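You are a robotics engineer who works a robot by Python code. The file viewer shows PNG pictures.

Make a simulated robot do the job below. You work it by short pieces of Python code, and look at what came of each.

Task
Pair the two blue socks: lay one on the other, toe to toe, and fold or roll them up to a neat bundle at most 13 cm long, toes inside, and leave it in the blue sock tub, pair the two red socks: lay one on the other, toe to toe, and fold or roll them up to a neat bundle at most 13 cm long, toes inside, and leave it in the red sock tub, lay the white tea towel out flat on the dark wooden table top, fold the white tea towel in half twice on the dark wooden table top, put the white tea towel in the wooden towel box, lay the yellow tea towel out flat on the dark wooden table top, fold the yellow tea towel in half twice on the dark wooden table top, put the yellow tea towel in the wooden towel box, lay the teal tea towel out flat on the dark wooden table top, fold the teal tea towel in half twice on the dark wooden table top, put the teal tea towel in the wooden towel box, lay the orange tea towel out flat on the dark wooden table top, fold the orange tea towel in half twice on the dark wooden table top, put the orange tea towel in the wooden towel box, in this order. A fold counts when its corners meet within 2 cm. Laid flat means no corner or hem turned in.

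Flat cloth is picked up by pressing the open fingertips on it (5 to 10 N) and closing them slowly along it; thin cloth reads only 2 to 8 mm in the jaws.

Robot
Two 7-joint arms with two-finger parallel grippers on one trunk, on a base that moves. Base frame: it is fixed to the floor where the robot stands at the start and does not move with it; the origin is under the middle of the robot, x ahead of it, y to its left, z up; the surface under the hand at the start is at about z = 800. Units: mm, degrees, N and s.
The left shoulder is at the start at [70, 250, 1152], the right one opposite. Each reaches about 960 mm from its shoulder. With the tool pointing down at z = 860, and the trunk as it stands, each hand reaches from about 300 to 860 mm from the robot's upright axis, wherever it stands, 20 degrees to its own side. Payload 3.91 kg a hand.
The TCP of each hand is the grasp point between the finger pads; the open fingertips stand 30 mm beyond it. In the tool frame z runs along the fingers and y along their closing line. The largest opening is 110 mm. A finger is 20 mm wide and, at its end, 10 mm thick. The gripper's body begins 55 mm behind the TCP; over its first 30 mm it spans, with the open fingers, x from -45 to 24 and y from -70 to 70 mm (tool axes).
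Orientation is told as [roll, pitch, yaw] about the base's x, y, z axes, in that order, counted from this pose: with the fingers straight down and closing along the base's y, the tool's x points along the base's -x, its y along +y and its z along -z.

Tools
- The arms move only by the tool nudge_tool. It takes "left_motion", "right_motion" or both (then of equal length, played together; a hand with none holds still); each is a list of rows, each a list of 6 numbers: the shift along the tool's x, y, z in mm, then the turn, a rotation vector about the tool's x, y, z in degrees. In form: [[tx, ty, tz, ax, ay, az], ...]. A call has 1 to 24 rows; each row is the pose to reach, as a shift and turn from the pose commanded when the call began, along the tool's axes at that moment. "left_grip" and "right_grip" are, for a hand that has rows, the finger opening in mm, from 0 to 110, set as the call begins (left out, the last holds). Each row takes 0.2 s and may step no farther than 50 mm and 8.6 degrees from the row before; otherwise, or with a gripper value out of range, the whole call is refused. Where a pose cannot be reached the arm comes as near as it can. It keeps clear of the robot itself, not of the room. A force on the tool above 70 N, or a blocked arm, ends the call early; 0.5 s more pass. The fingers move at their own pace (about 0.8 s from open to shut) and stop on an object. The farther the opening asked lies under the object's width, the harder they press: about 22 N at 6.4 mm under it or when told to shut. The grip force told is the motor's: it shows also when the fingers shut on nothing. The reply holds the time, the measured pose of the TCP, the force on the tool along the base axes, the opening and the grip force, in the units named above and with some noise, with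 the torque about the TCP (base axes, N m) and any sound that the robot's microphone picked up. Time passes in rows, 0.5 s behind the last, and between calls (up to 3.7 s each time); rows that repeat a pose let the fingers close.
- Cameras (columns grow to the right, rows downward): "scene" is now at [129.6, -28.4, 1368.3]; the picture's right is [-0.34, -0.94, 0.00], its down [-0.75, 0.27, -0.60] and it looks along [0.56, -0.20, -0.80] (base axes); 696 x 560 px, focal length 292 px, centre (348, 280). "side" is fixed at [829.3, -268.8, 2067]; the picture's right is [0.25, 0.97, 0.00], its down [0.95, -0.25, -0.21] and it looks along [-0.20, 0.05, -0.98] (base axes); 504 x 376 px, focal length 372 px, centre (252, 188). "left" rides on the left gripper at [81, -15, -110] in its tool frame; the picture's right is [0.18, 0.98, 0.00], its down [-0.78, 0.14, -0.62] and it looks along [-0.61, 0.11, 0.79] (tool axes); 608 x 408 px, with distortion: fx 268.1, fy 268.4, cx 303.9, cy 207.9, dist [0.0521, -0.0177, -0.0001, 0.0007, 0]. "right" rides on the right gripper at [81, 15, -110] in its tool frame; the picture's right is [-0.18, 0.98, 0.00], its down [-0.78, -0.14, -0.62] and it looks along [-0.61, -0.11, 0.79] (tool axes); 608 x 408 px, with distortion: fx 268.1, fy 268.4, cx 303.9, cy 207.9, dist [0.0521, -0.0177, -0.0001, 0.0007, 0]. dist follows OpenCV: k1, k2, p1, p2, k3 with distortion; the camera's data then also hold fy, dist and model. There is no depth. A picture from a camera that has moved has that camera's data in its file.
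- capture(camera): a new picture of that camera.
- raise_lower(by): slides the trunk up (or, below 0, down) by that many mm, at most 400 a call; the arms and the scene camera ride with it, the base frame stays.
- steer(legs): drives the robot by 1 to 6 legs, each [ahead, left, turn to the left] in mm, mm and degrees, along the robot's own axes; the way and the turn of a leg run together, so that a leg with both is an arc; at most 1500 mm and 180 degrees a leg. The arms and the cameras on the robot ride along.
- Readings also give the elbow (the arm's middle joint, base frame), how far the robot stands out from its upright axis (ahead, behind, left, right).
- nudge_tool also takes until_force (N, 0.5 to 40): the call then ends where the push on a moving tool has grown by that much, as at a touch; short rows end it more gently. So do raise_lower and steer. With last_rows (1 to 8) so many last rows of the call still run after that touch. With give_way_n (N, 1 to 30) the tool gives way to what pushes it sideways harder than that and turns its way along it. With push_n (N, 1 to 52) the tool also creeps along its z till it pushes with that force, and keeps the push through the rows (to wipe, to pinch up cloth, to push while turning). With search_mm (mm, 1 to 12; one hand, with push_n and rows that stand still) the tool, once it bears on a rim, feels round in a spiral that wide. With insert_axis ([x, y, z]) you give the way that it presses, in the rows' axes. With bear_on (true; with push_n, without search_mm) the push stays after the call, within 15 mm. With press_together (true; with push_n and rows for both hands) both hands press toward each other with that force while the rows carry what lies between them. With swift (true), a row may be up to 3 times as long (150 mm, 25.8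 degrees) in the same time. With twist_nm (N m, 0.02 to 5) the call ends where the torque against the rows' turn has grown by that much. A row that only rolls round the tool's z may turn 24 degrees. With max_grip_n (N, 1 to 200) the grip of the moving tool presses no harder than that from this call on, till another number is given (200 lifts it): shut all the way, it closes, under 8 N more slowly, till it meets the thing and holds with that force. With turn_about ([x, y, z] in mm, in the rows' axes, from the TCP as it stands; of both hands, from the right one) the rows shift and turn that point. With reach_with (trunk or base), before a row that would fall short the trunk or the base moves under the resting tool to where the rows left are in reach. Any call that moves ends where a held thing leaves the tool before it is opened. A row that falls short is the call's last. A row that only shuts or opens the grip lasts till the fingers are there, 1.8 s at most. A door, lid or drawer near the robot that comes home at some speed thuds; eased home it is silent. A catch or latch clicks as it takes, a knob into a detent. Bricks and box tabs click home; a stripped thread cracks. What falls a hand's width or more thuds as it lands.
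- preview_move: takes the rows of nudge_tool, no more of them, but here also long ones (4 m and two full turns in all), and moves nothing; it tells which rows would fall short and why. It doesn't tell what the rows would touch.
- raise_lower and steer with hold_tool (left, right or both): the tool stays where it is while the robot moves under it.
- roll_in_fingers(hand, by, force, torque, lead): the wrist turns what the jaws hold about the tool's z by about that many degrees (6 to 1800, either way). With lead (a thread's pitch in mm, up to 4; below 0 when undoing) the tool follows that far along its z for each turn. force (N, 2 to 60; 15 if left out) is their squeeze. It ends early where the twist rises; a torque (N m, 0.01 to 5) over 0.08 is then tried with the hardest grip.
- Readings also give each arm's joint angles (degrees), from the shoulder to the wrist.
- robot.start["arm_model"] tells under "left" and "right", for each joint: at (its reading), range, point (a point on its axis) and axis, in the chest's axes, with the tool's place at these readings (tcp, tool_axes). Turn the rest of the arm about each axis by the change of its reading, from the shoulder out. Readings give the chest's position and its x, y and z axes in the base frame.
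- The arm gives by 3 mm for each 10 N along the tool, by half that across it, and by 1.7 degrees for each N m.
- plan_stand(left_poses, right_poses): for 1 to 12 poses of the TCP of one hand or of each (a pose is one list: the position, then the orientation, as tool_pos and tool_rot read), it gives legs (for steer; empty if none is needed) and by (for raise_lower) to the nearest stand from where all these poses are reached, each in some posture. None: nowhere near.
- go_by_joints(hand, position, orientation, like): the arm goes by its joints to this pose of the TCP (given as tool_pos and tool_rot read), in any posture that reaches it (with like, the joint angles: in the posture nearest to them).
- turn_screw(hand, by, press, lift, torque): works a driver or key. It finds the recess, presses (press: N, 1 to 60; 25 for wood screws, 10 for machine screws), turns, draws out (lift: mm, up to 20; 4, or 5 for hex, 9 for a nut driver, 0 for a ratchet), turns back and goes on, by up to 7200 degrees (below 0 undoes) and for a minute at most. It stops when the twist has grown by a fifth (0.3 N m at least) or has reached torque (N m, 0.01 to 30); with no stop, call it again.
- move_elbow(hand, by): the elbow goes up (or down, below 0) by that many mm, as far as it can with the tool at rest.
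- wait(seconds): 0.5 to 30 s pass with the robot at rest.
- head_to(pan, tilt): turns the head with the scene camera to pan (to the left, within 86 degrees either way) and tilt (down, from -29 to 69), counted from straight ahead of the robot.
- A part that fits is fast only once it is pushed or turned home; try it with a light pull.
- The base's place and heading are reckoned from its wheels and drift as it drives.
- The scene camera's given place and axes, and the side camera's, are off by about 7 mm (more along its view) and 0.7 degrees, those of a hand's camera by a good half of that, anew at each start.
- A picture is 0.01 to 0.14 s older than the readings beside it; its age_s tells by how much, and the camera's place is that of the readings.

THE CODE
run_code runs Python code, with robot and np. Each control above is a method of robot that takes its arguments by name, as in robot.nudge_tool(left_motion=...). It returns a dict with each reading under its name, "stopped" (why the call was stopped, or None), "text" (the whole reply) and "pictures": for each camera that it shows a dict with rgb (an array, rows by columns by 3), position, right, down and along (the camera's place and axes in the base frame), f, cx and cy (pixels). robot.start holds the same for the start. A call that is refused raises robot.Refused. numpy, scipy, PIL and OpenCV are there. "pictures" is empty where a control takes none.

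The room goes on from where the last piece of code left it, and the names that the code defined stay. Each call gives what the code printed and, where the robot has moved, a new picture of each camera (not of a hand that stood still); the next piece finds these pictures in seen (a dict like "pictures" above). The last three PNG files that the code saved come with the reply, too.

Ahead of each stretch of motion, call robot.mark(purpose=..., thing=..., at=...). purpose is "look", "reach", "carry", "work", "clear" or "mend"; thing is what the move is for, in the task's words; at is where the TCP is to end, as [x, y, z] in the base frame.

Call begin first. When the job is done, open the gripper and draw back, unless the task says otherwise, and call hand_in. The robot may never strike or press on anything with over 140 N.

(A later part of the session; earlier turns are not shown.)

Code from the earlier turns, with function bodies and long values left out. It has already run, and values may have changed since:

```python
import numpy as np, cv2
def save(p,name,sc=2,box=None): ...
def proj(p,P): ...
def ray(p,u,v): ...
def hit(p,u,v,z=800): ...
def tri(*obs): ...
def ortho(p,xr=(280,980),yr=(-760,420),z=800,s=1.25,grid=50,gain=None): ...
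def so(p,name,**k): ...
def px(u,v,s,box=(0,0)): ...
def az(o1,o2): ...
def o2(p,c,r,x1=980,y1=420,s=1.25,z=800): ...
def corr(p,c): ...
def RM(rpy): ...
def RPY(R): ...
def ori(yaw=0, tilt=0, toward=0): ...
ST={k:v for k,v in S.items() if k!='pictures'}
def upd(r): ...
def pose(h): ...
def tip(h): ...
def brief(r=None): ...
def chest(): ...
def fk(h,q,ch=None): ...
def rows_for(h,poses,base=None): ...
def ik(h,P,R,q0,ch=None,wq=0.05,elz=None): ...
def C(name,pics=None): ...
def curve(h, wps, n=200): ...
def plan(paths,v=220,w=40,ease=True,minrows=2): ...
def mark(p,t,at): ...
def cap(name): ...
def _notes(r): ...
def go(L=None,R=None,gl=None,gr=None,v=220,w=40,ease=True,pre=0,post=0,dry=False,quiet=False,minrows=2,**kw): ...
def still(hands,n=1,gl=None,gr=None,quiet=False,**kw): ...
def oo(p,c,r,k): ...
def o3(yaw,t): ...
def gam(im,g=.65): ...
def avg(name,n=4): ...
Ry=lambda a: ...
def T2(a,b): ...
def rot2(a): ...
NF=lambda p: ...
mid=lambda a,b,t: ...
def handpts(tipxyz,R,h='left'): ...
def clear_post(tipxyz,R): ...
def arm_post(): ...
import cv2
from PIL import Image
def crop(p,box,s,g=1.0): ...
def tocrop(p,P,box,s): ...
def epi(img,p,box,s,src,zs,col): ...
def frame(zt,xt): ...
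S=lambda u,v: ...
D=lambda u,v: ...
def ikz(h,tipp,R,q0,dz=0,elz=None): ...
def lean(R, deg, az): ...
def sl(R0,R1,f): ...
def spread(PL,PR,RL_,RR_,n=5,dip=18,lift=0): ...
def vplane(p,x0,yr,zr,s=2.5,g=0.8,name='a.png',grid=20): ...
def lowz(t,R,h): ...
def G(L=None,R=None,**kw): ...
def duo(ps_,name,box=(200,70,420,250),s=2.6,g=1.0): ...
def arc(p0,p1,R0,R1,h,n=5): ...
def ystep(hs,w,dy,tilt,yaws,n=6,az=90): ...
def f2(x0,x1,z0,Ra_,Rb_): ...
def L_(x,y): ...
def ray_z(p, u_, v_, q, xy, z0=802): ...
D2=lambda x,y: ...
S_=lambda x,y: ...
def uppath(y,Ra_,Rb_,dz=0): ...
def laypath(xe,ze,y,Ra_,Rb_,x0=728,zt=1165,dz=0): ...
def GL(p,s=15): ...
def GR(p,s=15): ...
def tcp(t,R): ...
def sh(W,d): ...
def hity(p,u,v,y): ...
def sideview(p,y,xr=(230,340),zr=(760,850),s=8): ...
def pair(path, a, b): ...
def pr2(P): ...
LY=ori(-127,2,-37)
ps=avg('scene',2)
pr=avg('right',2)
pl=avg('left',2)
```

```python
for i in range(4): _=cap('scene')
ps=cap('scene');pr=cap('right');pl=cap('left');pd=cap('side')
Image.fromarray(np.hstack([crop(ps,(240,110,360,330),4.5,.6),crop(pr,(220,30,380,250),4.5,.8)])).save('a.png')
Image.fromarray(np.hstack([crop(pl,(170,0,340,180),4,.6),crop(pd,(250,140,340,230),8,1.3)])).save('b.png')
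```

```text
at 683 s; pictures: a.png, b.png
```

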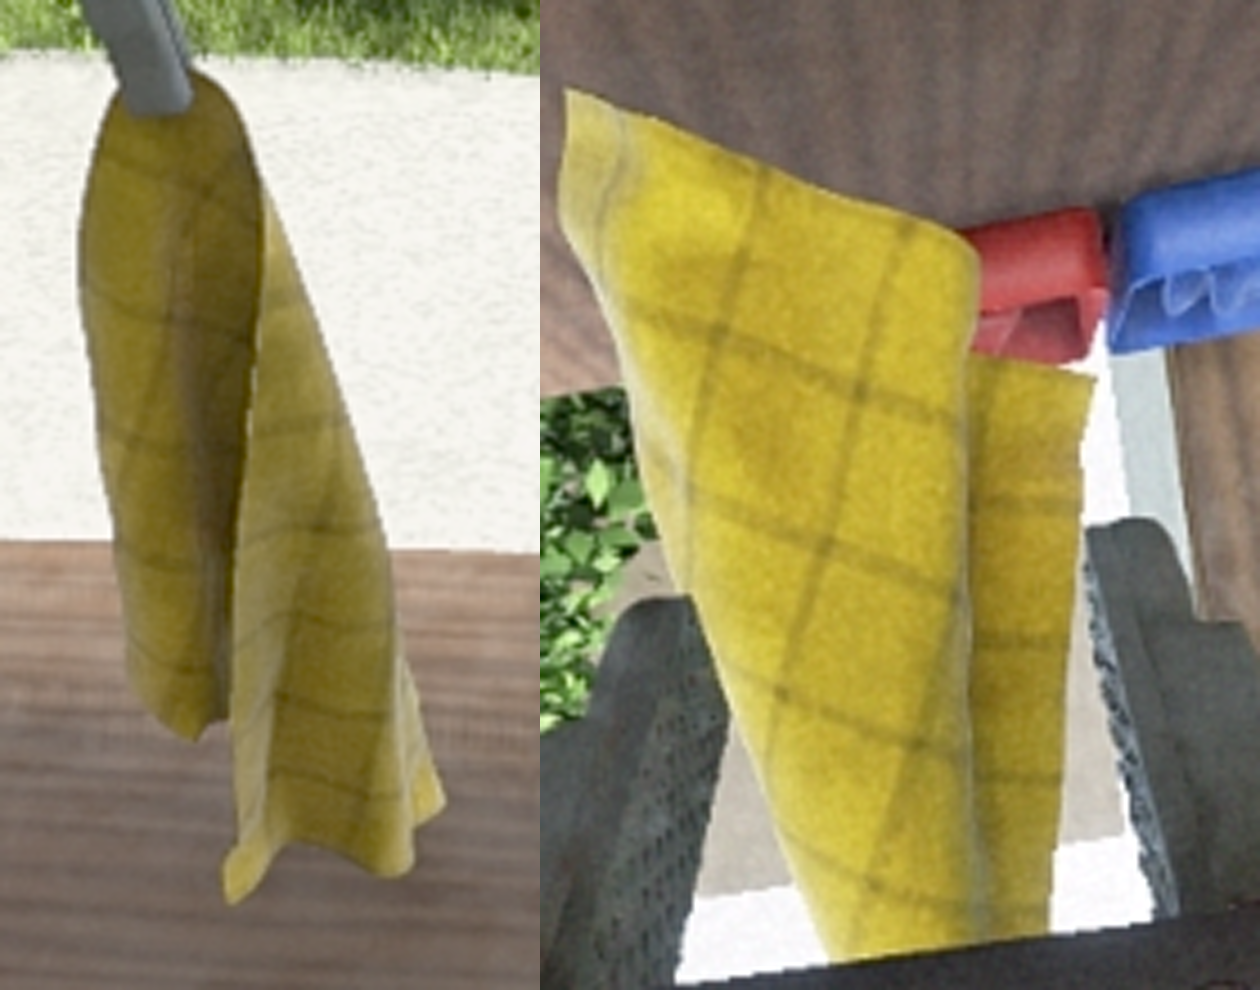

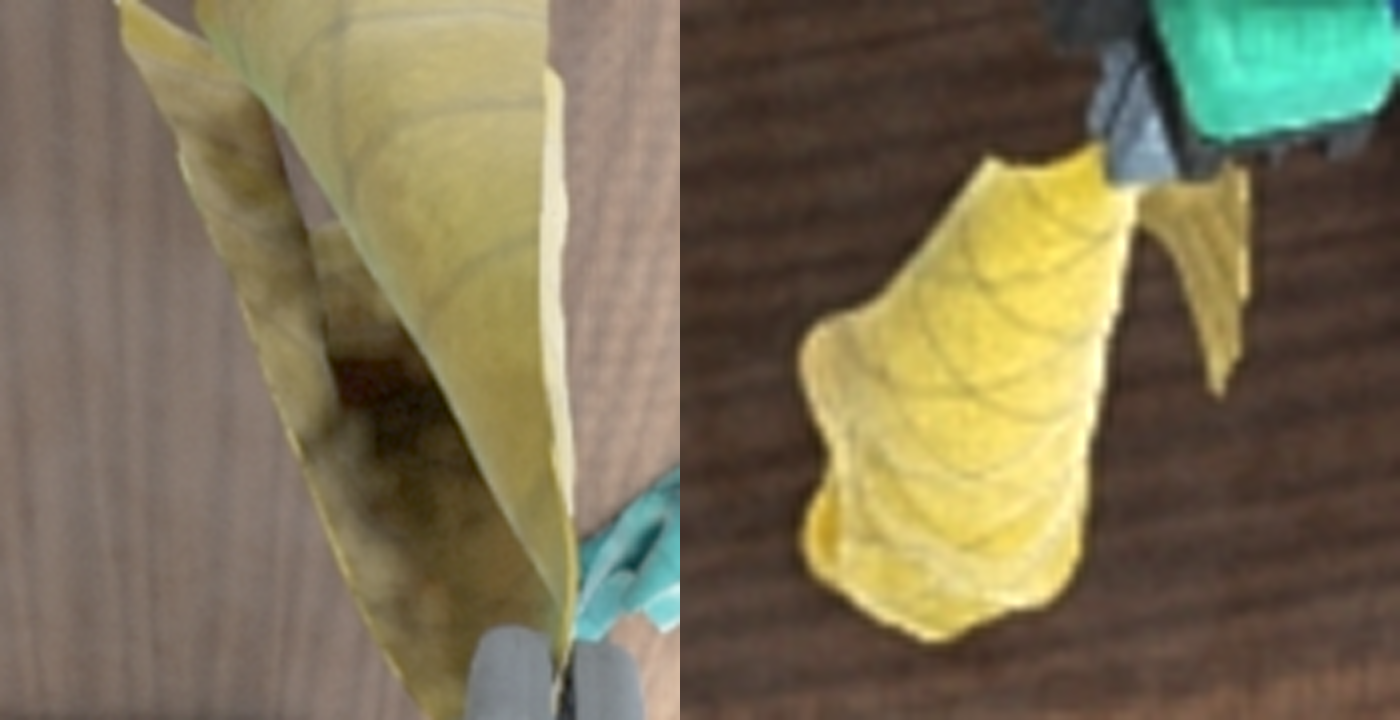

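```python
B,e=tri((ps,283.3,274.4),(pr,343.5,113.5));print(B,e,B-tip('left'))
print('side',proj(pd,B),'left',proj(pl,B))
# wing: edge points
P,e=tri((ps,268,262),(pr,339.5,141));print(P,e)
D,e=tri((ps,291.6,311),(pl,200,4));print(D,e,proj(pr,D))
im=crop(pd,(250,140,340,230),8,1.3).copy();cv2.circle(im,tocrop(pd,B,(250,140,340,230),8),6,(255,0,0),2);Image.fromarray(im).save('a.png')
```

```text
[570.8 -68.9 966.4] [34.153085058925555, 34.15308505892556] [ -65.4   20.9 -311.9]
side [294.1 165. ] left [213.5  -2. ]
[ 577.7  -39.2 1003.6] [29.860743170229124, 29.86074317022926]
[548.  -82.4 922.4] [4.732310393744474, 4.732310393744447] [340.7  99. ]
at 683 s; pictures: a.png
```

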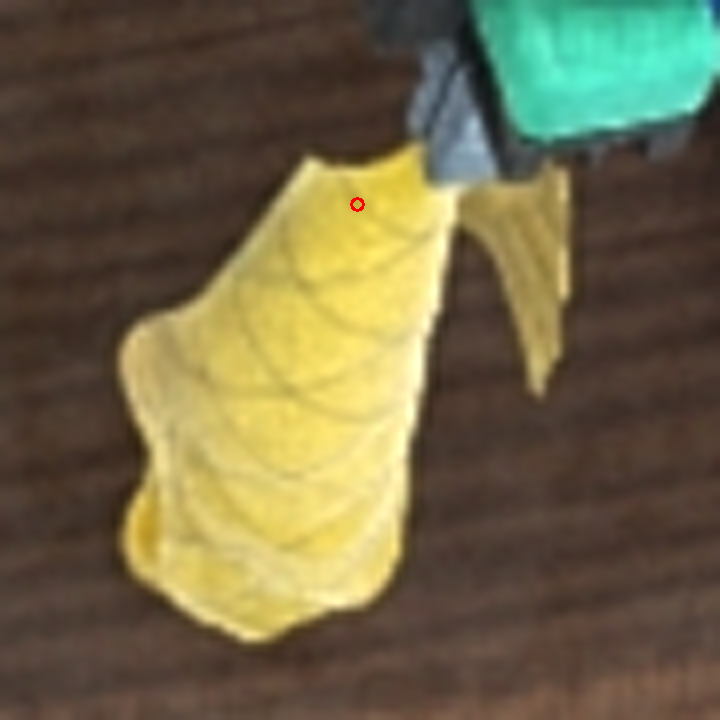

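```python
B,e=tri((ps,283.3,274.4),(pd,317.2,189.4));print(B,e,B-tip('left'),np.linalg.norm(B-tip('left')))
print(tri((ps,291.6,311),(pr,343.5,113.5)))
for uv in [(268,262),(266,240),(261,200),(258,170)]:
    print(uv,[ (z,np.round(proj(pd,hit(ps,*uv,z)),0)) for z in (1030,1080,1130,1180)])
print(proj(pl,B))
```

```text
[656.3 -27.4 919.8] [15.1273358773913, 15.127335877391234] [  20.2   62.5 -358.5] 364.4361059349048
(array([541. , -80.7, 940.7]), [6.598885746389251, 6.598885746389195])
(268, 262) [(1030, array([309., 164.])), (1080, array([300., 145.])), (1130, array([291., 125.])), (1180, array([281., 103.]))]
(266, 240) [(1030, array([321., 184.])), (1080, array([311., 164.])), (1130, array([301., 142.])), (1180, array([290., 118.]))]
(261, 200) [(1030, array([350., 230.])), (1080, array([338., 205.])), (1130, array([325., 179.])), (1180, array([311., 150.]))]
(258, 170) [(1030, array([378., 277.])), (1080, array([364., 248.])), (1130, array([348., 216.])), (1180, array([331., 183.]))]
[280.6 -37.5]
at 683 s; pictures: none, as the robot has not moved
```

```python
B,e=tri((pl,307.5,17),(pd,317.2,189.4));print(B,e,B-tip('left'),np.linalg.norm(B-tip('left')),proj(ps,B),proj(pr,B))
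d=ray(pd,317.2,189.4)
for z in (990,1010,1030,1050):
    P=hit(pd,317.2,189.4,z);print(P.round(),np.linalg.norm(P-tip('left')).round(),proj(pl,P).round(),proj(ps,P).round())
print(tri((ps,283.3,274.4),(pl,220,2)))
```

```text
[ 673.4  -48.4 1066.8] [5.419421358108703, 5.41942135810886] [  37.3   41.5 -211.5] 218.7276922396198 [276.  222.9] [282.6 197.3]
[666. -28. 990.] 296.0 [296. -27.] [272. 251.]
[ 669.  -32. 1010.] 276.0 [301. -18.] [273. 244.]
[ 672.  -36. 1030.] 256.0 [306.  -9.] [274. 236.]
[ 675.  -41. 1050.] 237.0 [311.   1.] [274. 228.]
(array([ 580.4,  -66.1, 1005.4]), [2.077192654628207, 2.077192654628172])
at 683 s; pictures: none, as the robot has not moved
```

```python
def LH(y): return lean(ori(y),12,-30)
mark('reach','yellow tea towel',(594,-140,1000))
WL=[((638,-88,1279),LH(-45)),((640,-86,1279),LH(0)),((640,-86,1279),LH(45)),((640,-86,1279),LH(86))]
WR=[((570,-365,1024),o3(75,64)),((535,-325,1028),o3(58,68)),((500,-270,1031),o3(42,72)),((480,-215,1034),o3(28,75))]
G(L=WL,R=WR,v=150,w=45,gr=46)
for i in range(6): _=cap('scene')
ps=cap('scene');pr=cap('right');pl=cap('left');pd=cap('side')
Image.fromarray(np.hstack([crop(ps,(240,110,390,330),4.5,.6),crop(pr,(220,10,380,230),4.5,.8)])).save('a.png')
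Image.fromarray(np.hstack([crop(pl,(220,0,390,180),4,.6),crop(pd,(250,130,340,220),8,1.3)])).save('b.png')
```

```text
Traceback (most recent call last):
  File "code249", line 5, in <module>
    G(L=WL,R=WR,v=150,w=45,gr=46)
    ~^^^^^^^^^^^^^^^^^^^^^^^^^^^^
  File "code121", line 6, in G
    if 'every row' not in r['text']: raise RuntimeError(r['text'][:700])
                                     ^^^^^^^^^^^^^^^^^^^^^^^^^^^^^^^^^^^
RuntimeError: right hand would fall short: row 17, 18, 19, 20, 21, 22, 23 (row 17: joint 4 at its end (1 is at the shoulder); short by 7.0 mm and 2.0 degrees; the last pose is in reach with the trunk moved by 50.0 mm; with reach_with the robot looks for a place from which the rows are in reach)
at 683 s; pictures: scene, side
```

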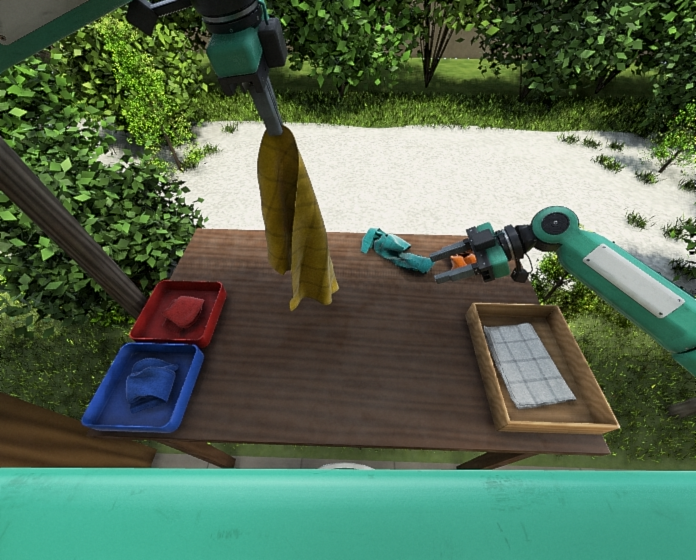

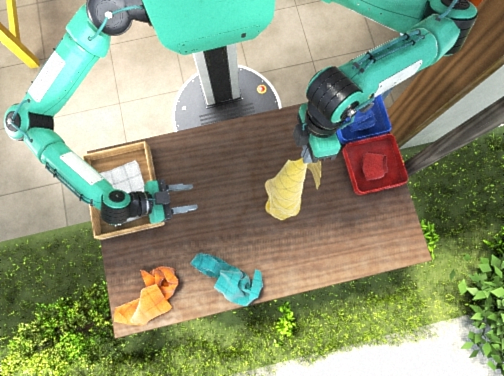

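```python
upd(robot.steer(legs=[[-50,0,0]]));print(ST['robot x, y, heading'],ST['stopped'])
WL=[((610,-85,1279),LH(-45)),((635,-78,1279),LH(0)),((655,-72,1279),LH(45)),((662,-70,1279),LH(86))]
WR=[((545,-360,1024),o3(75,64)),((530,-315,1028),o3(58,68)),((512,-258,1031),o3(42,72)),((502,-199,1034),o3(28,75))]
G(L=WL,R=WR,v=150,w=45,gr=46)
for i in range(6): _=cap('scene')
ps=cap('scene');pr=cap('right');pl=cap('left');pd=cap('side')
Image.fromarray(np.hstack([crop(ps,(240,100,390,320),4.5,.6),crop(pr,(220,10,380,230),4.5,.8)])).save('a.png')
Image.fromarray(np.hstack([crop(pl,(220,0,390,180),4,.6),crop(pd,(250,130,340,220),8,1.3)])).save('b.png')
```

```text
[3.6, -201.6, 0.2] None
t 690.8 stopped None
  left tcp [ 655.5  -67.2 1308.5] tip [ 660.9  -70.3 1279.2] rot [-10.9   5.1  85.5] F [-0.2  0.  -0.4] w 1.8 g 22.2 
      q [115.8  29.8 -92.1  82.4 105.9 -92.3 139.5] el [ 392.1  232.  1404.1]
  right tcp [ 475.8 -212.6 1041.9] tip [ 501.4 -199.1 1034.1] rot [ -0.3 -74.9  28.2] F [ 0.2 -0.2  0.7] w 46.5 g 0.1 
      q [ 11.8  18.4 -46.1 136.8 -11.6 -62.8  30.6] el [ 167.1 -564.1  877.1]
at 693 s; pictures: scene, right, left, side, a.png, b.png
```

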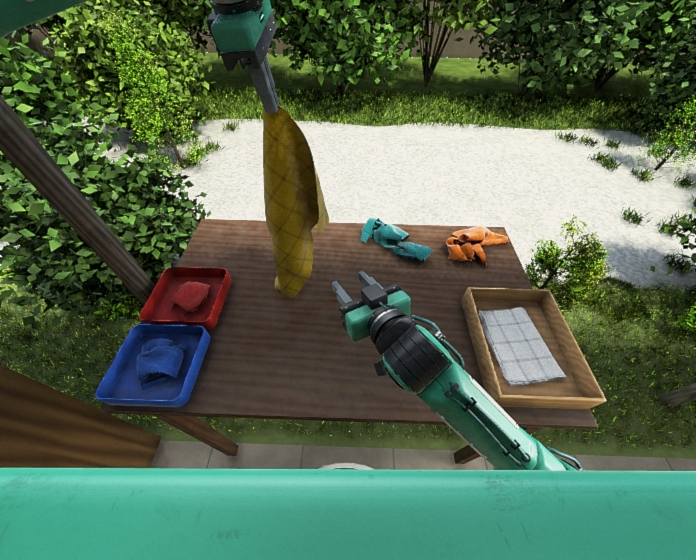

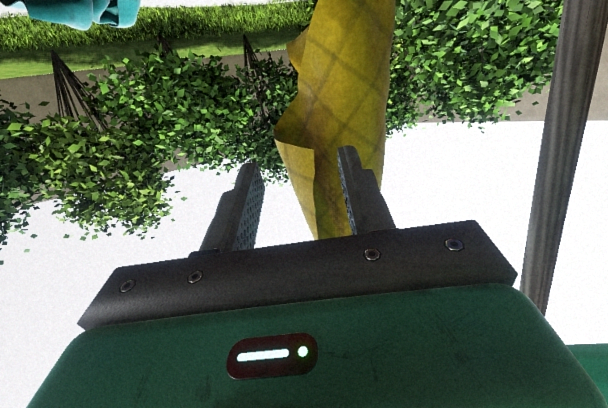

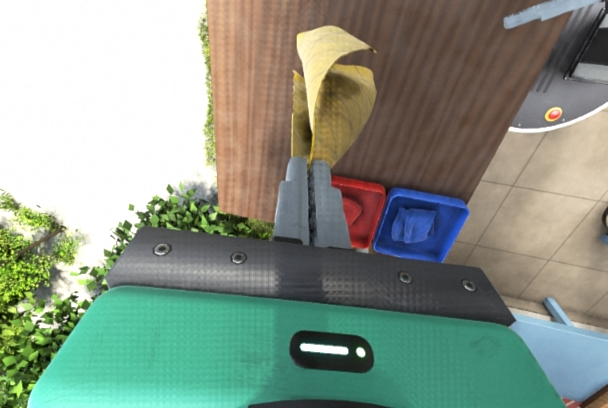

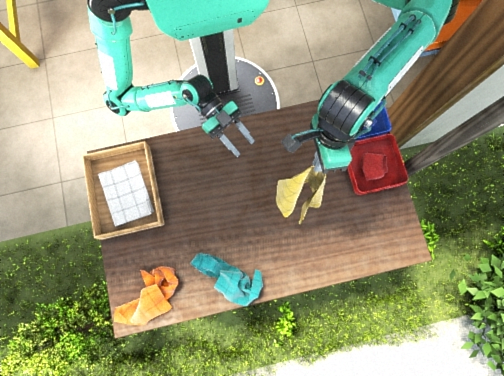

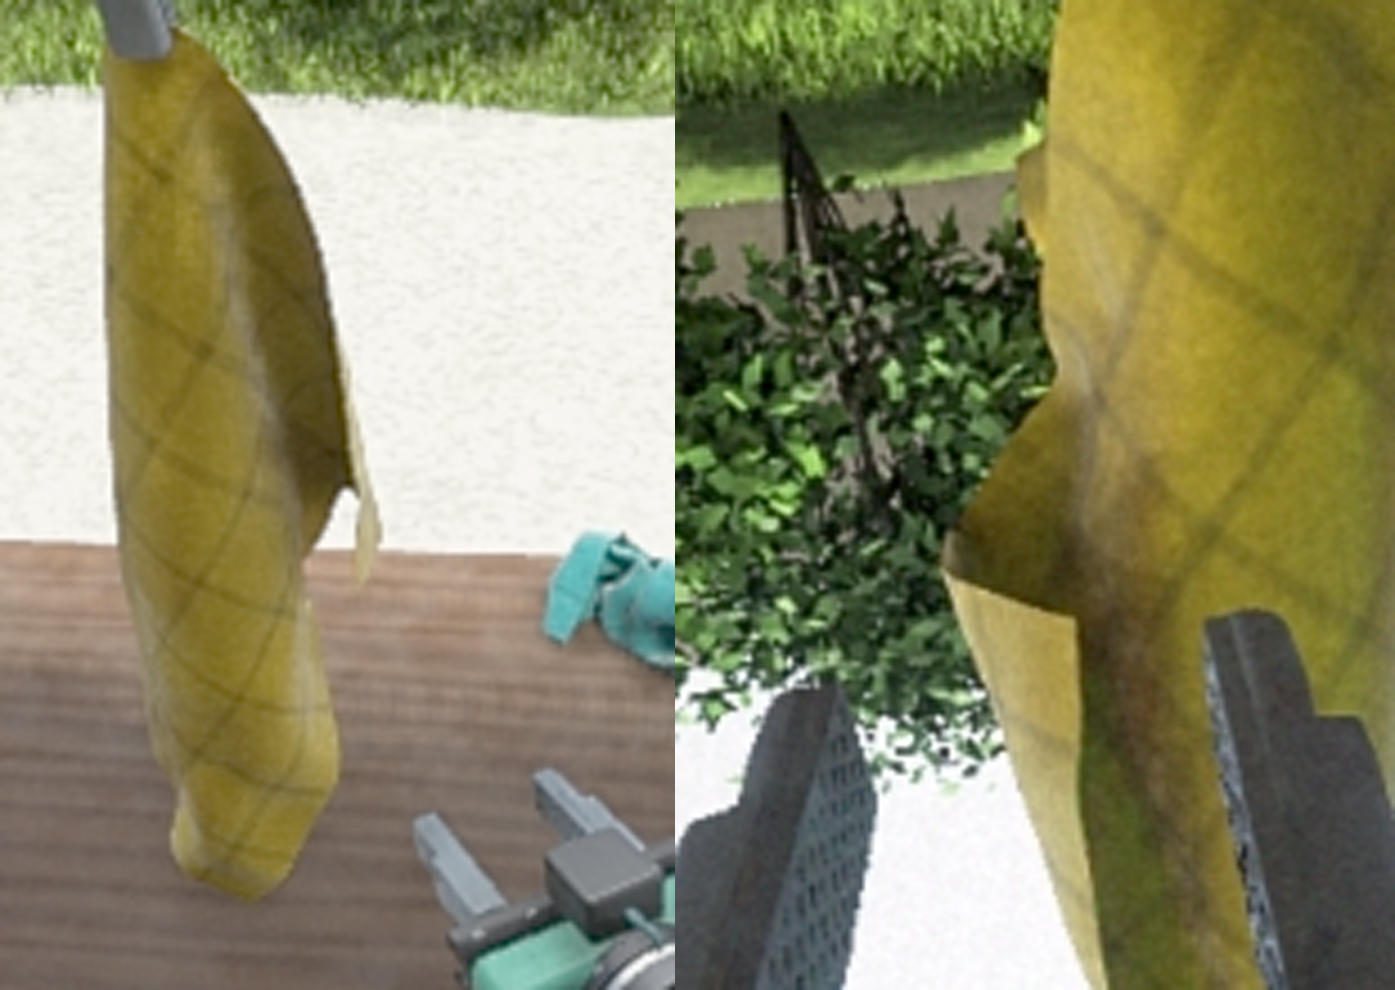

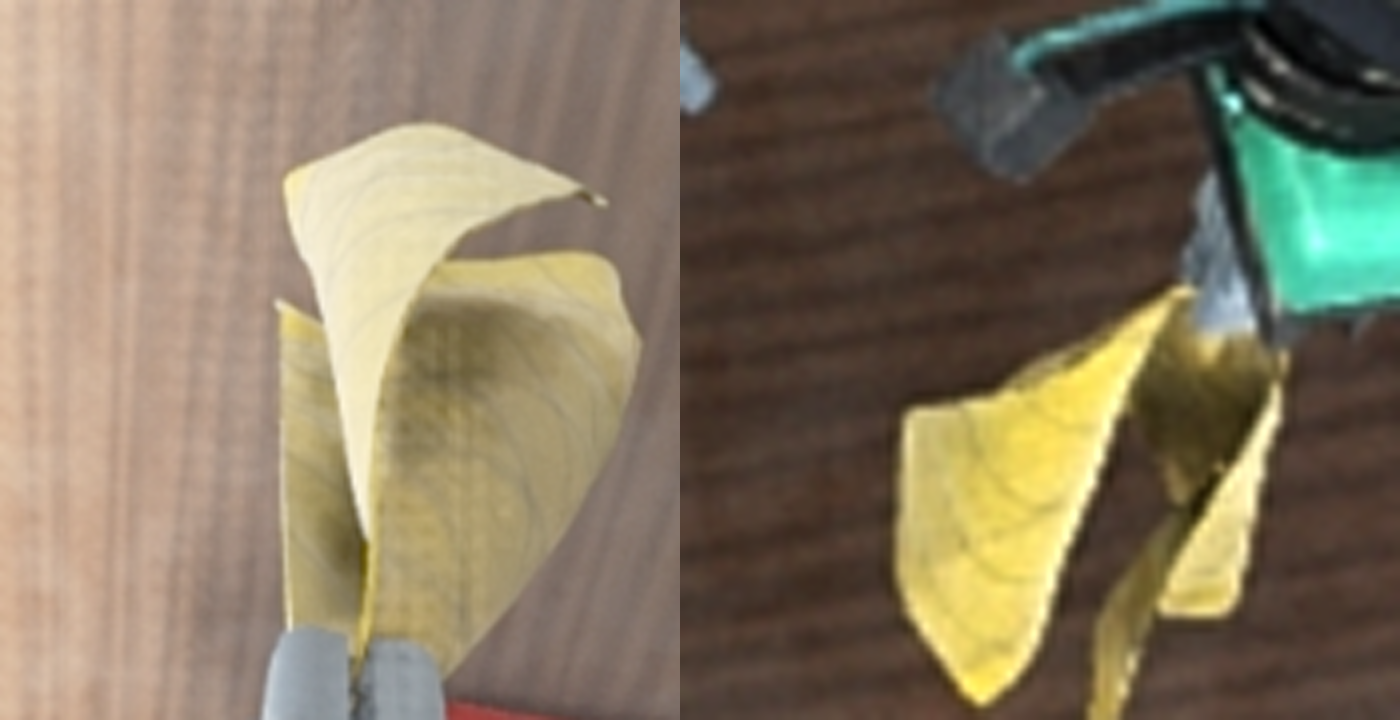

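```python
B,e=tri((ps,320.2,228.6),(pr,309,147),(pl,371,50.5));print(B,e,np.linalg.norm(B-tip('left')))
print(tri((ps,320.2,228.6),(pr,309,147)),tri((pr,309,147),(pl,371,50.5)))
print(tri((ps,324.5,219),(pr,280,136.5),(pl,328,31)))
# swing: several pictures
ims=[];
for i in range(4):
    p=cap('right');ims.append(crop(p,(260,110,340,190),4,.8))
Image.fromarray(np.hstack(ims)).save('a.png')
for az in (15,30): print(ikz('right',B+[20,8,15],o3(az,75),ST['right_joint angles']))
```

```text
[ 626.8 -136.9 1049.8] [3.3283549949243585, 3.2475061968661048, 1.3767363891712037] 241.2318118463164
(array([ 623.7, -137.9, 1050.5]), [2.9233121147938643, 2.9233121147937866]) (array([ 627.4, -135. , 1050.5]), [1.7075218108597425, 1.7075218108597063])
(array([ 680.1, -147.2, 1037.5]), [3.6682176340122035, 2.906335991533567, 4.445661001517716])
(array([ 28.,  -1., -44., 111., -21., -67.,  35.]), 0.0, array([ 273., -431.,  903.]))
(array([ 31.,   8., -44., 112.,   0., -58.,  27.]), 0.0, array([ 293., -494.,  918.]))
at 697 s; pictures: a.png
```

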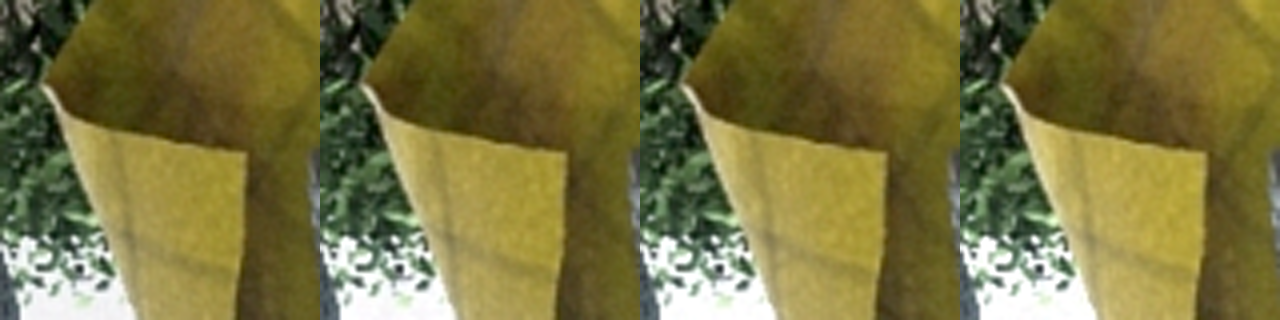

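```python
ps=cap('scene');pr=cap('right');pl=cap('left')
Image.fromarray(np.hstack([crop(ps,(290,190,350,250),8,.7),crop(pr,(270,115,330,175),8,.8),crop(pl,(320,15,390,75),8,.8)])).save('a.png')
```

```text
at 697 s; pictures: a.png
```

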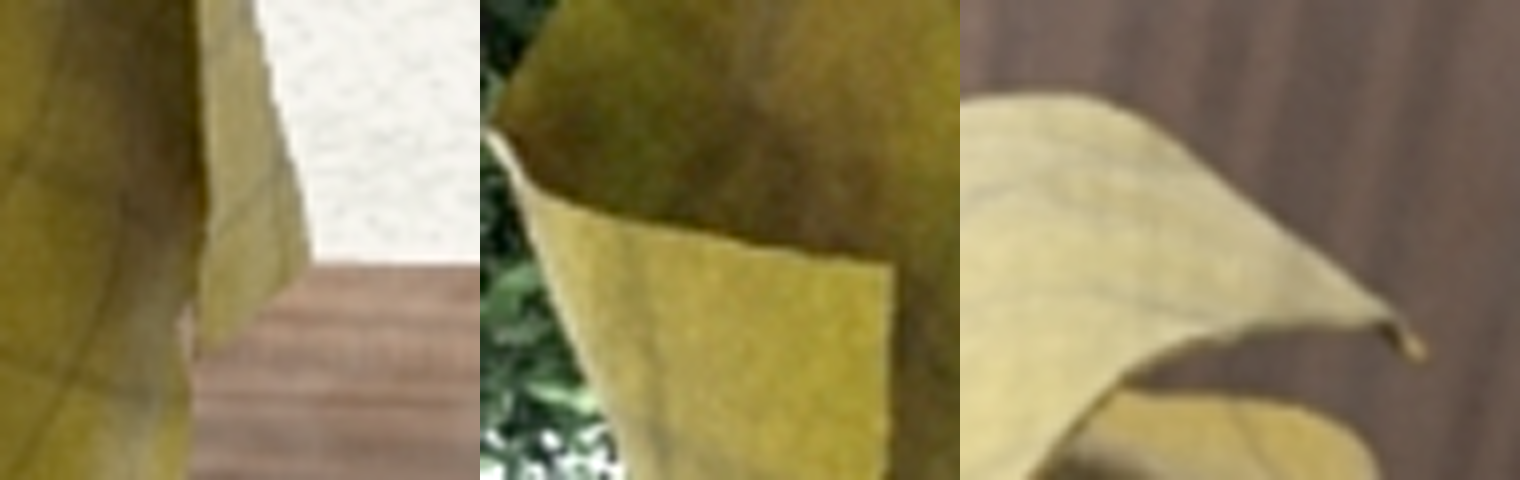

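```python
B,e=tri((ps,314.3,234.8),(pr,321.1,147.6),(pl,377.6,59.5));print(B,e)
print(tri((pr,321.1,147.6),(pl,377.6,59.5)))
C,e=tri((ps,328.5,222),(pr,276,139),(pl,335,27));print(C,e,np.degrees(np.arctan2(*(C-B)[[1,0]])))
```

```text
[ 614.  -127.6 1048.2] [4.076907976195678, 3.8749405639534937, 4.107986560808147]
(array([ 617.3, -126.4, 1052.2]), [2.2882699724019346, 2.2882699724018627])
[ 671.9 -154.8 1037.1] [4.587732129749301, 3.460540855486401, 3.6309769086489467] -25.1829462700885
at 697 s; pictures: none, as the robot has not moved
```

```python
RG=o3(-8,78); gp=np.array((637,-134,1063.))
G(R=[((545,-150,1060),o3(8,77)),(gp-45*RG[:,2],RG)],v=120)
ps=cap('scene');pr=cap('right');pl=cap('left')
Image.fromarray(np.hstack([crop(ps,(270,190,350,290),6,.7),crop(pr,(230,90,380,240),4,.8),crop(pl,(330,0,430,120),5,.8)])).save('a.png')
```

```text
t 698.8 stopped None
  left tcp [ 655.2  -66.  1308.5] tip [ 660.6  -69.1 1279.2] rot [-10.9   5.2  85.5] F [0.1 0.1 0. ] w 1.8 g 21.8 
      q [115.8  29.9 -92.1  82.6 105.9 -92.3 139.6] el [ 391.1  232.1 1405. ]
  right tcp [ 563.7 -122.6 1079.1] tip [ 592.8 -126.6 1073. ] rot [  0.4 -78.3  -8.2] F [-0.6 -0.3  1.1] w 46.5 g 0.0 
      q [ 26.6  -8.3 -55.6 108.8 -50.4 -87.1  49.7] el [ 259.9 -376.1  903. ]
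at 700 s; pictures: scene, right, side, a.png
```

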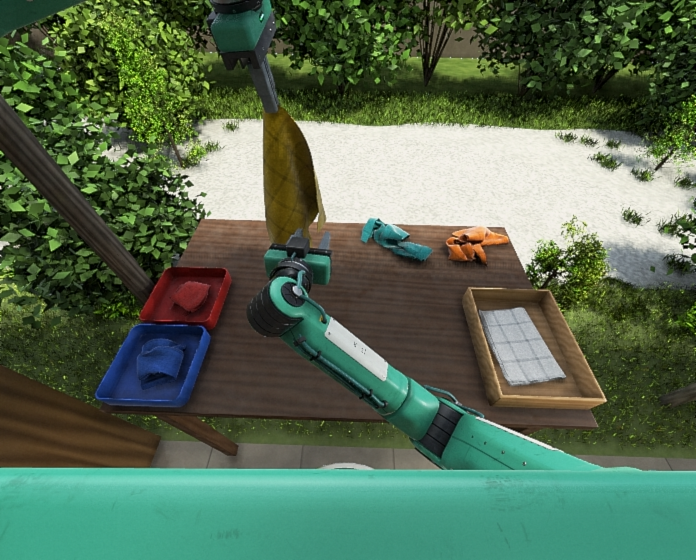

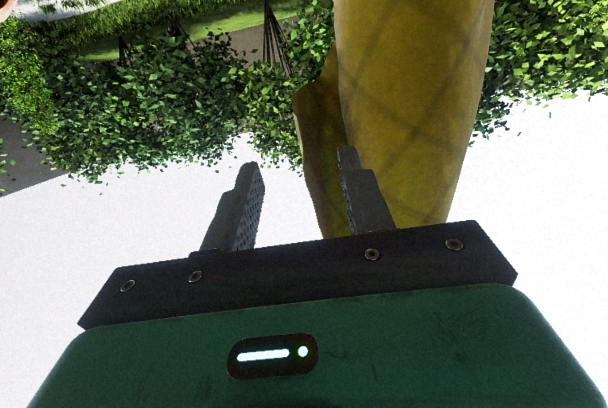

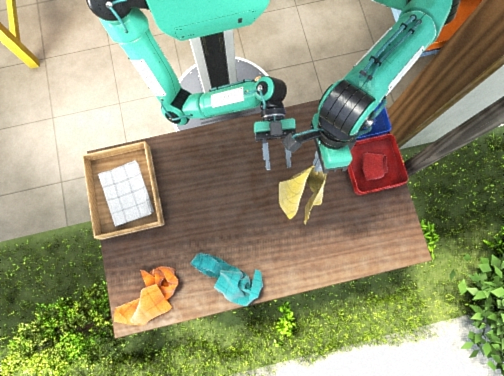

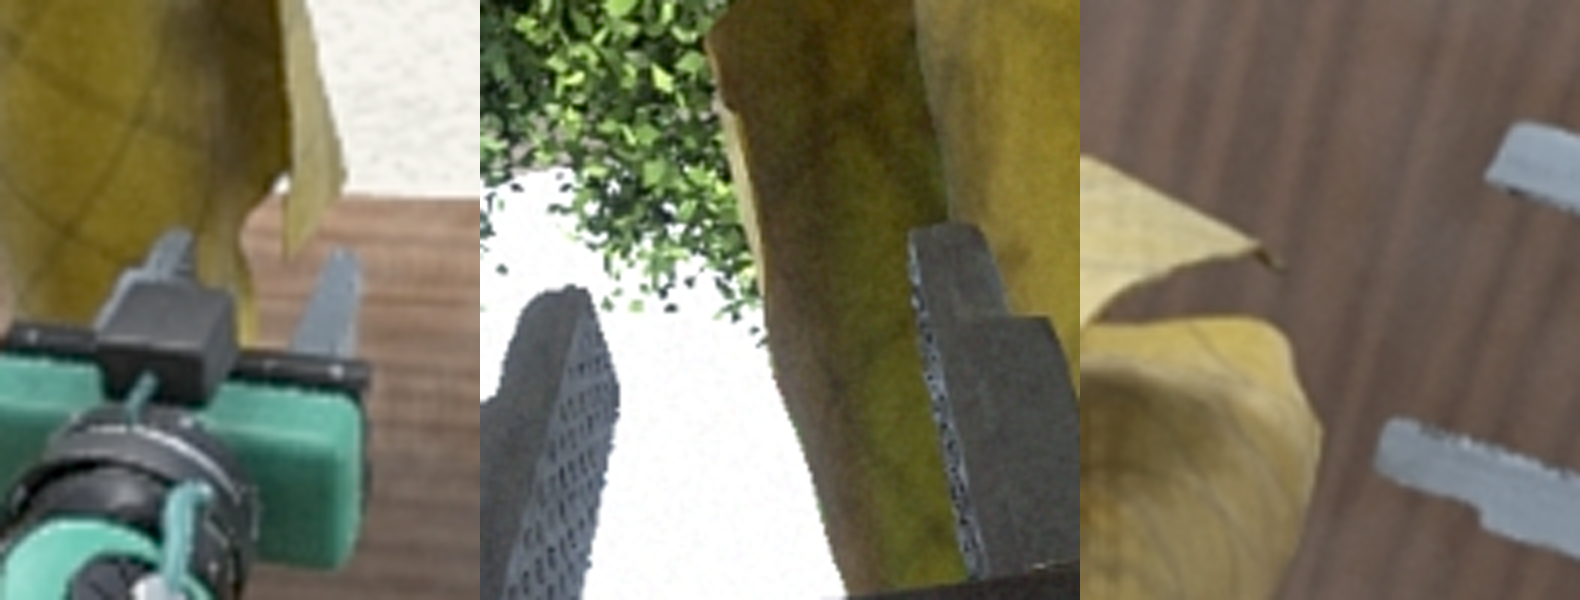

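```python
B,e=tri((ps,317.5,232.8),(pr,293.3,117.5),(pl,370.1,53));print(B,e)
B2,e=tri((pr,293.3,117.5),(pl,370.1,53));print(B2,e)
Rr=pose('right')[1];print(Rr.T@(B-tip('right')),Rr.T@(B2-tip('right')))
# the right fingers as the other cameras see them
for p_,n in((ps,'s'),(pl,'l')):
    print(n,[np.round(proj(p_,tip('right')+a*10*Rr[:,0]+b*23.2*Rr[:,1]),1) for a in(-1,1) for b in(1,-1)])
```

```text
[ 624.4 -133.5 1046.2] [5.125168698361948, 4.043979907868785, 3.9735200518912466]
[ 628.4 -134.1 1050.7] [0.7132248830725485, 0.7132248830726441]
[19.8 -2.6 37. ] [14.5 -2.6 40. ]
s [array([300.6, 225. ]), array([323.1, 227.4]), array([301.2, 233.6]), array([323.2, 236. ])]
l [array([391.5,  87.4]), array([410.8,  39.7]), array([393.1,  86.2]), array([411.4,  40.9])]
at 700 s; pictures: none, as the robot has not moved
```

```python
G(R=[(tip('right')+Rr@np.array([4,-4,61]),RG)],v=100,quiet=True)
still(['right'],3,gr=0)
ps=cap('scene');pr=cap('right');pl=cap('left')
Image.fromarray(np.hstack([crop(ps,(270,170,350,270),6,.7),crop(pr,(230,90,380,240),4,.6),crop(pl,(310,0,410,120),5,.8)])).save('a.png')
```

```text
t 703.2 stopped None
  left tcp [ 655.3  -65.8 1308.5] tip [ 660.7  -68.9 1279.2] rot [-10.9   5.2  85.5] F [ 0.   0.1 -0.1] w 1.8 g 21.9 
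      q [115.8  30.  -92.1  82.7 105.8 -92.3 139.7] el [ 390.9  233.  1405. ]
  right tcp [ 621.1 -136.  1062.9] tip [ 650.1 -140.1 1056.5] rot [ -1.1 -77.6  -7. ] F [-0.4 -0.4  0.8] w 1.8 g 22.4 
      q [ 29.6  -6.7 -51.  102.1 -46.  -81.3  51.9] el [ 280.  -387.9  913.1]
at 704 s; pictures: scene, right, side, a.png
```

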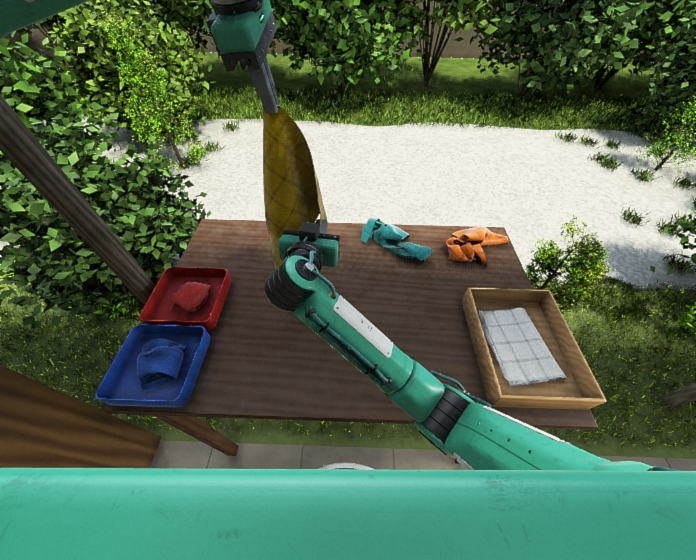

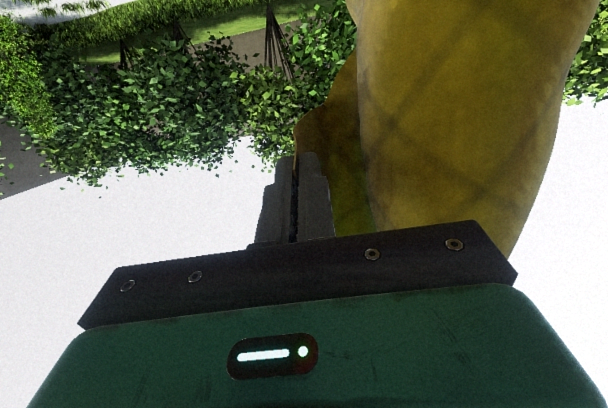

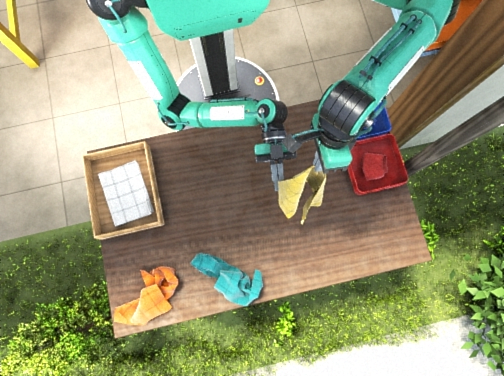

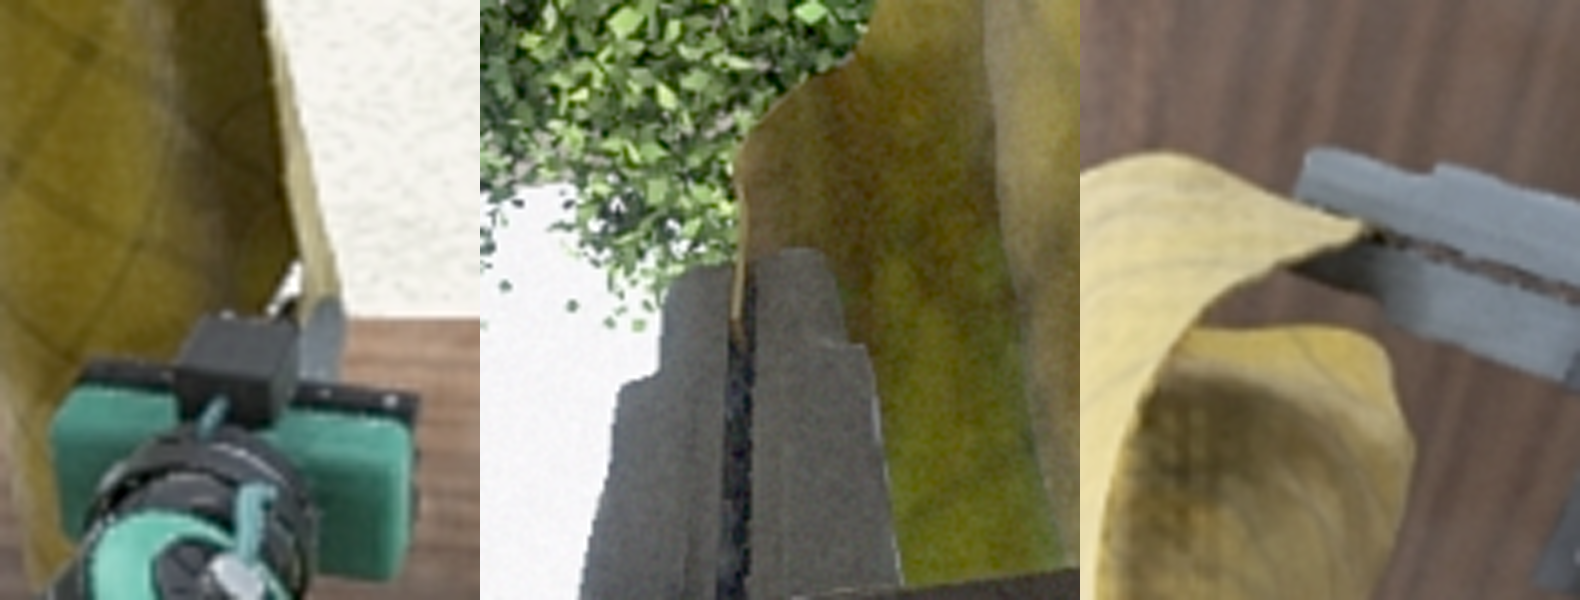

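```python
def Rfrom(x,yaz):
    x=np.array(x,float);x/=np.linalg.norm(x);y=np.array([np.cos(np.radians(yaz)),np.sin(np.radians(yaz)),0]);y-=x*(x@y);y/=np.linalg.norm(y)
    return np.c_[x,y,np.cross(x,y)]
A0=tip('left');RA0=pose('left')[1];RLt=lean(lean(ori(82),22,-90),10,0)
As=[(668,-72,1280),(680,-76,1278),(695,-79,1262),(712,-81,1218)]
ths=[62,42,20,0];Ls=[228,226,230,238];naz=[120,158,178,180];pit=[0,0,6,14]
WL=[];WR=[]
for i,(A,th,L_,na,pi_) in enumerate(zip(As,ths,Ls,naz,pit)):
    A=np.array(A,float);d=np.array([0,-np.cos(np.radians(th)),-np.sin(np.radians(th))])
    Bp=A+L_*d+[-4,0,7*(i+1)/4]
    WL.append((A,sl(RA0,RLt,(i+1)/4)));WR.append((Bp,lean(Rfrom(d,na),pi_,0)))
mark('work','yellow tea towel',As[-1])
G(L=WL,R=WR,v=170,w=45)
for i in range(3): _=cap('scene')
ps=cap('scene');pd=cap('side');save(gam(ps['rgb'],.75),'a.png',4,(230,80,470,320))
```

```text
t 708.3 stopped None
  left tcp [ 706.7  -71.  1245.1] tip [ 711.6  -82.2 1217.7] rot [-13.7  20.   78. ] F [-0.5  0.3  0.6] w 1.8 g 22.1 
      q [104.5  32.4 -87.7  78.  108.  -79.5 127.1] el [ 407.1  247.8 1340. ]
  right tcp [ 700.5 -319.6 1253.6] tip [ 707.9 -319.4 1224.5] rot [-14.2  -0.4  90.1] F [-0.3  0.3 -0.3] w 1.8 g 21.9 
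      q [  96.2   24.3  -70.6   79.6   79.7 -103.9  -36.8] el [ 444.1 -596.9 1297.8]
at 710 s; pictures: scene, right, left, side, a.png
```

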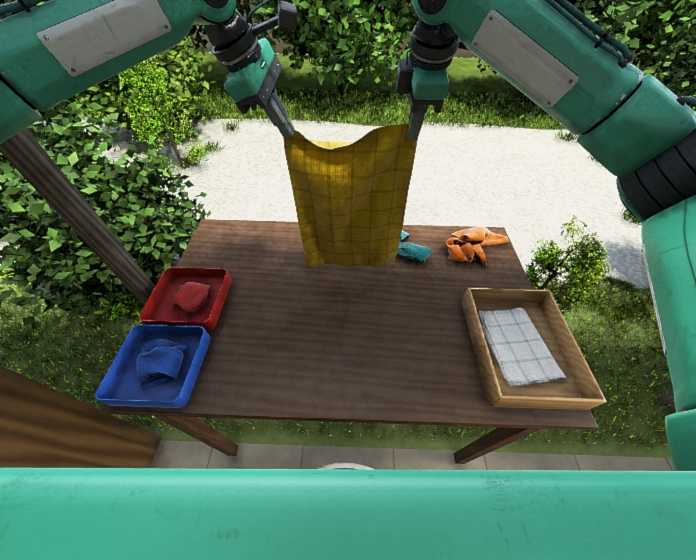

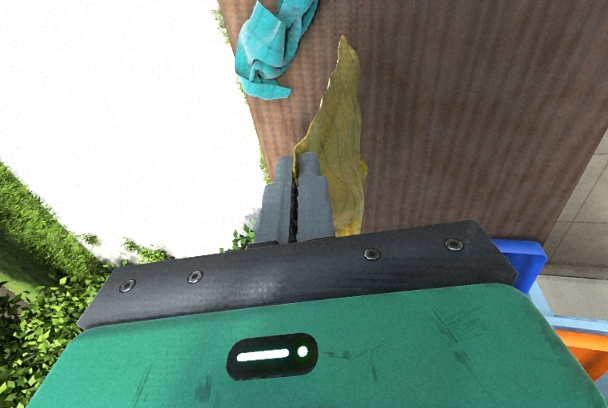

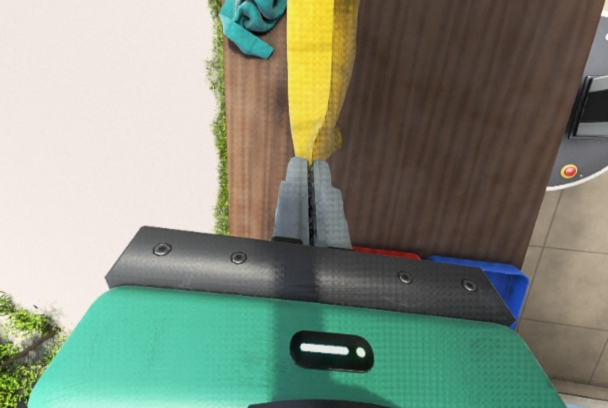

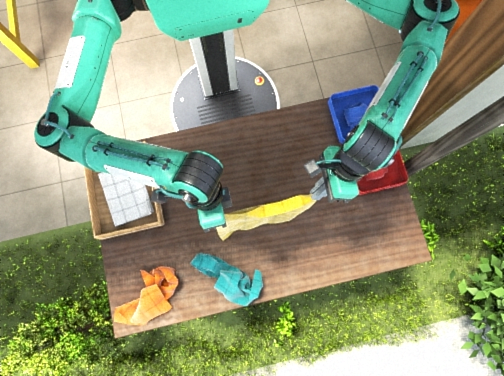

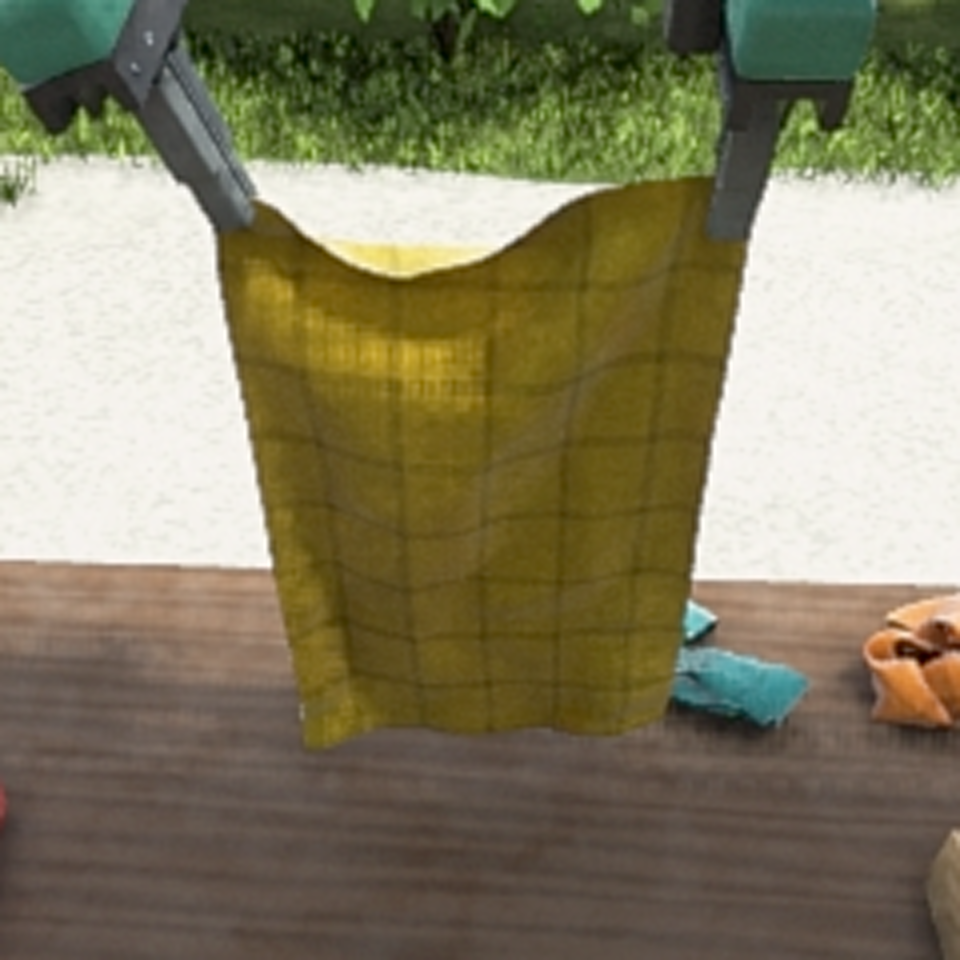

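```python
pr=cap('right');ps=cap('scene')
def hitx(p,u,v,x):
    d=ray(p,u,v);return p['position']+d*(x-p['position'][0])/d[0]
for x in(690,710,730):print(hitx(ps,306.5,266.5,x),hitx(ps,351,262.5,x),hitx(ps,396,259.5,x))
print(tri((ps,396,259.5),(pr,343,35)))
Image.fromarray(np.hstack([crop(ps,(290,230,410,290),6,.7),crop(pr,(300,10,390,70),6,.8)])).save('a.png')
```

```text
[690.  -85.1 856.8] [ 690.  -210.7  876.2] [ 690.  -333.8  891. ]
[710.  -80.8 834.5] [ 710.  -211.   854.6] [ 710.  -338.6  869.9]
[730.  -76.6 812.2] [ 730.  -211.3  833. ] [ 730.  -343.4  848.9]
(array([ 728.2, -335.9,  855.1]), [7.042508238279248, 7.042508238279393])
at 710 s; pictures: a.png
```

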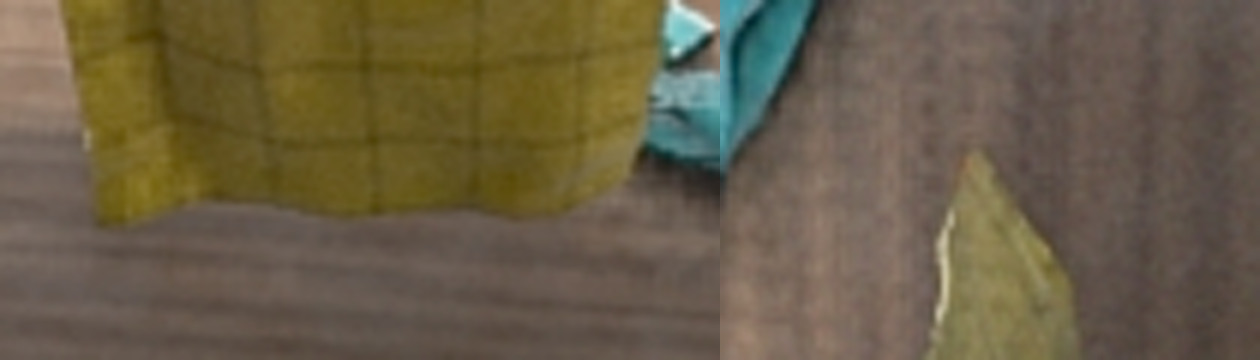

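```python
La=lean(ori(88,36,-90),8,0);Lb=ori(52,33,-40);Ra=lean(ori(90),14,0);Rb=lean(ori(90),32,0)
yl,yr_=-78,-321
WL=laypath(350,815,yl,La,Lb,x0=729,zt=1167);WR=laypath(347,821,yr_,Ra,Rb,x0=726,zt=1167,dz=7)
mark('work','yellow tea towel',(350,yl,815))
import io,contextlib
go(L=[((729,yl,1178),La)]+WL,R=[((726,yr_,1185),Ra)]+WR,v=160,dry=True)
G(L=[((729,yl,1178),La)],R=[((726,yr_,1185),Ra)],v=60,w=25,post=2)
ps=cap('scene');save(gam(ps['rgb'],.75),'a.png',4,(230,80,470,320))
```

```text
20 rows; every row is in reach
t 711.9 stopped None
  left tcp [ 725.6  -60.2 1202.6] tip [ 728.9  -77.9 1178.6] rot [-11.4  35.2  81.3] F [-0.6  0.6  0.7] w 1.8 g 21.9 
      q [ 96.4  35.5 -84.2  74.7 116.2 -72.1 122.7] el [ 405.2  266.1 1290. ]
  right tcp [ 718.4 -321.6 1214.6] tip [ 725.8 -321.6 1185.5] rot [-14.2   0.   90. ] F [-0.7  0.2 -0.1] w 1.8 g 22.1 
      q [  93.4   24.   -72.    78.    77.  -100.9  -38.5] el [ 447.1 -595.  1278. ]
at 712 s; pictures: scene, right, left, side, a.png
```

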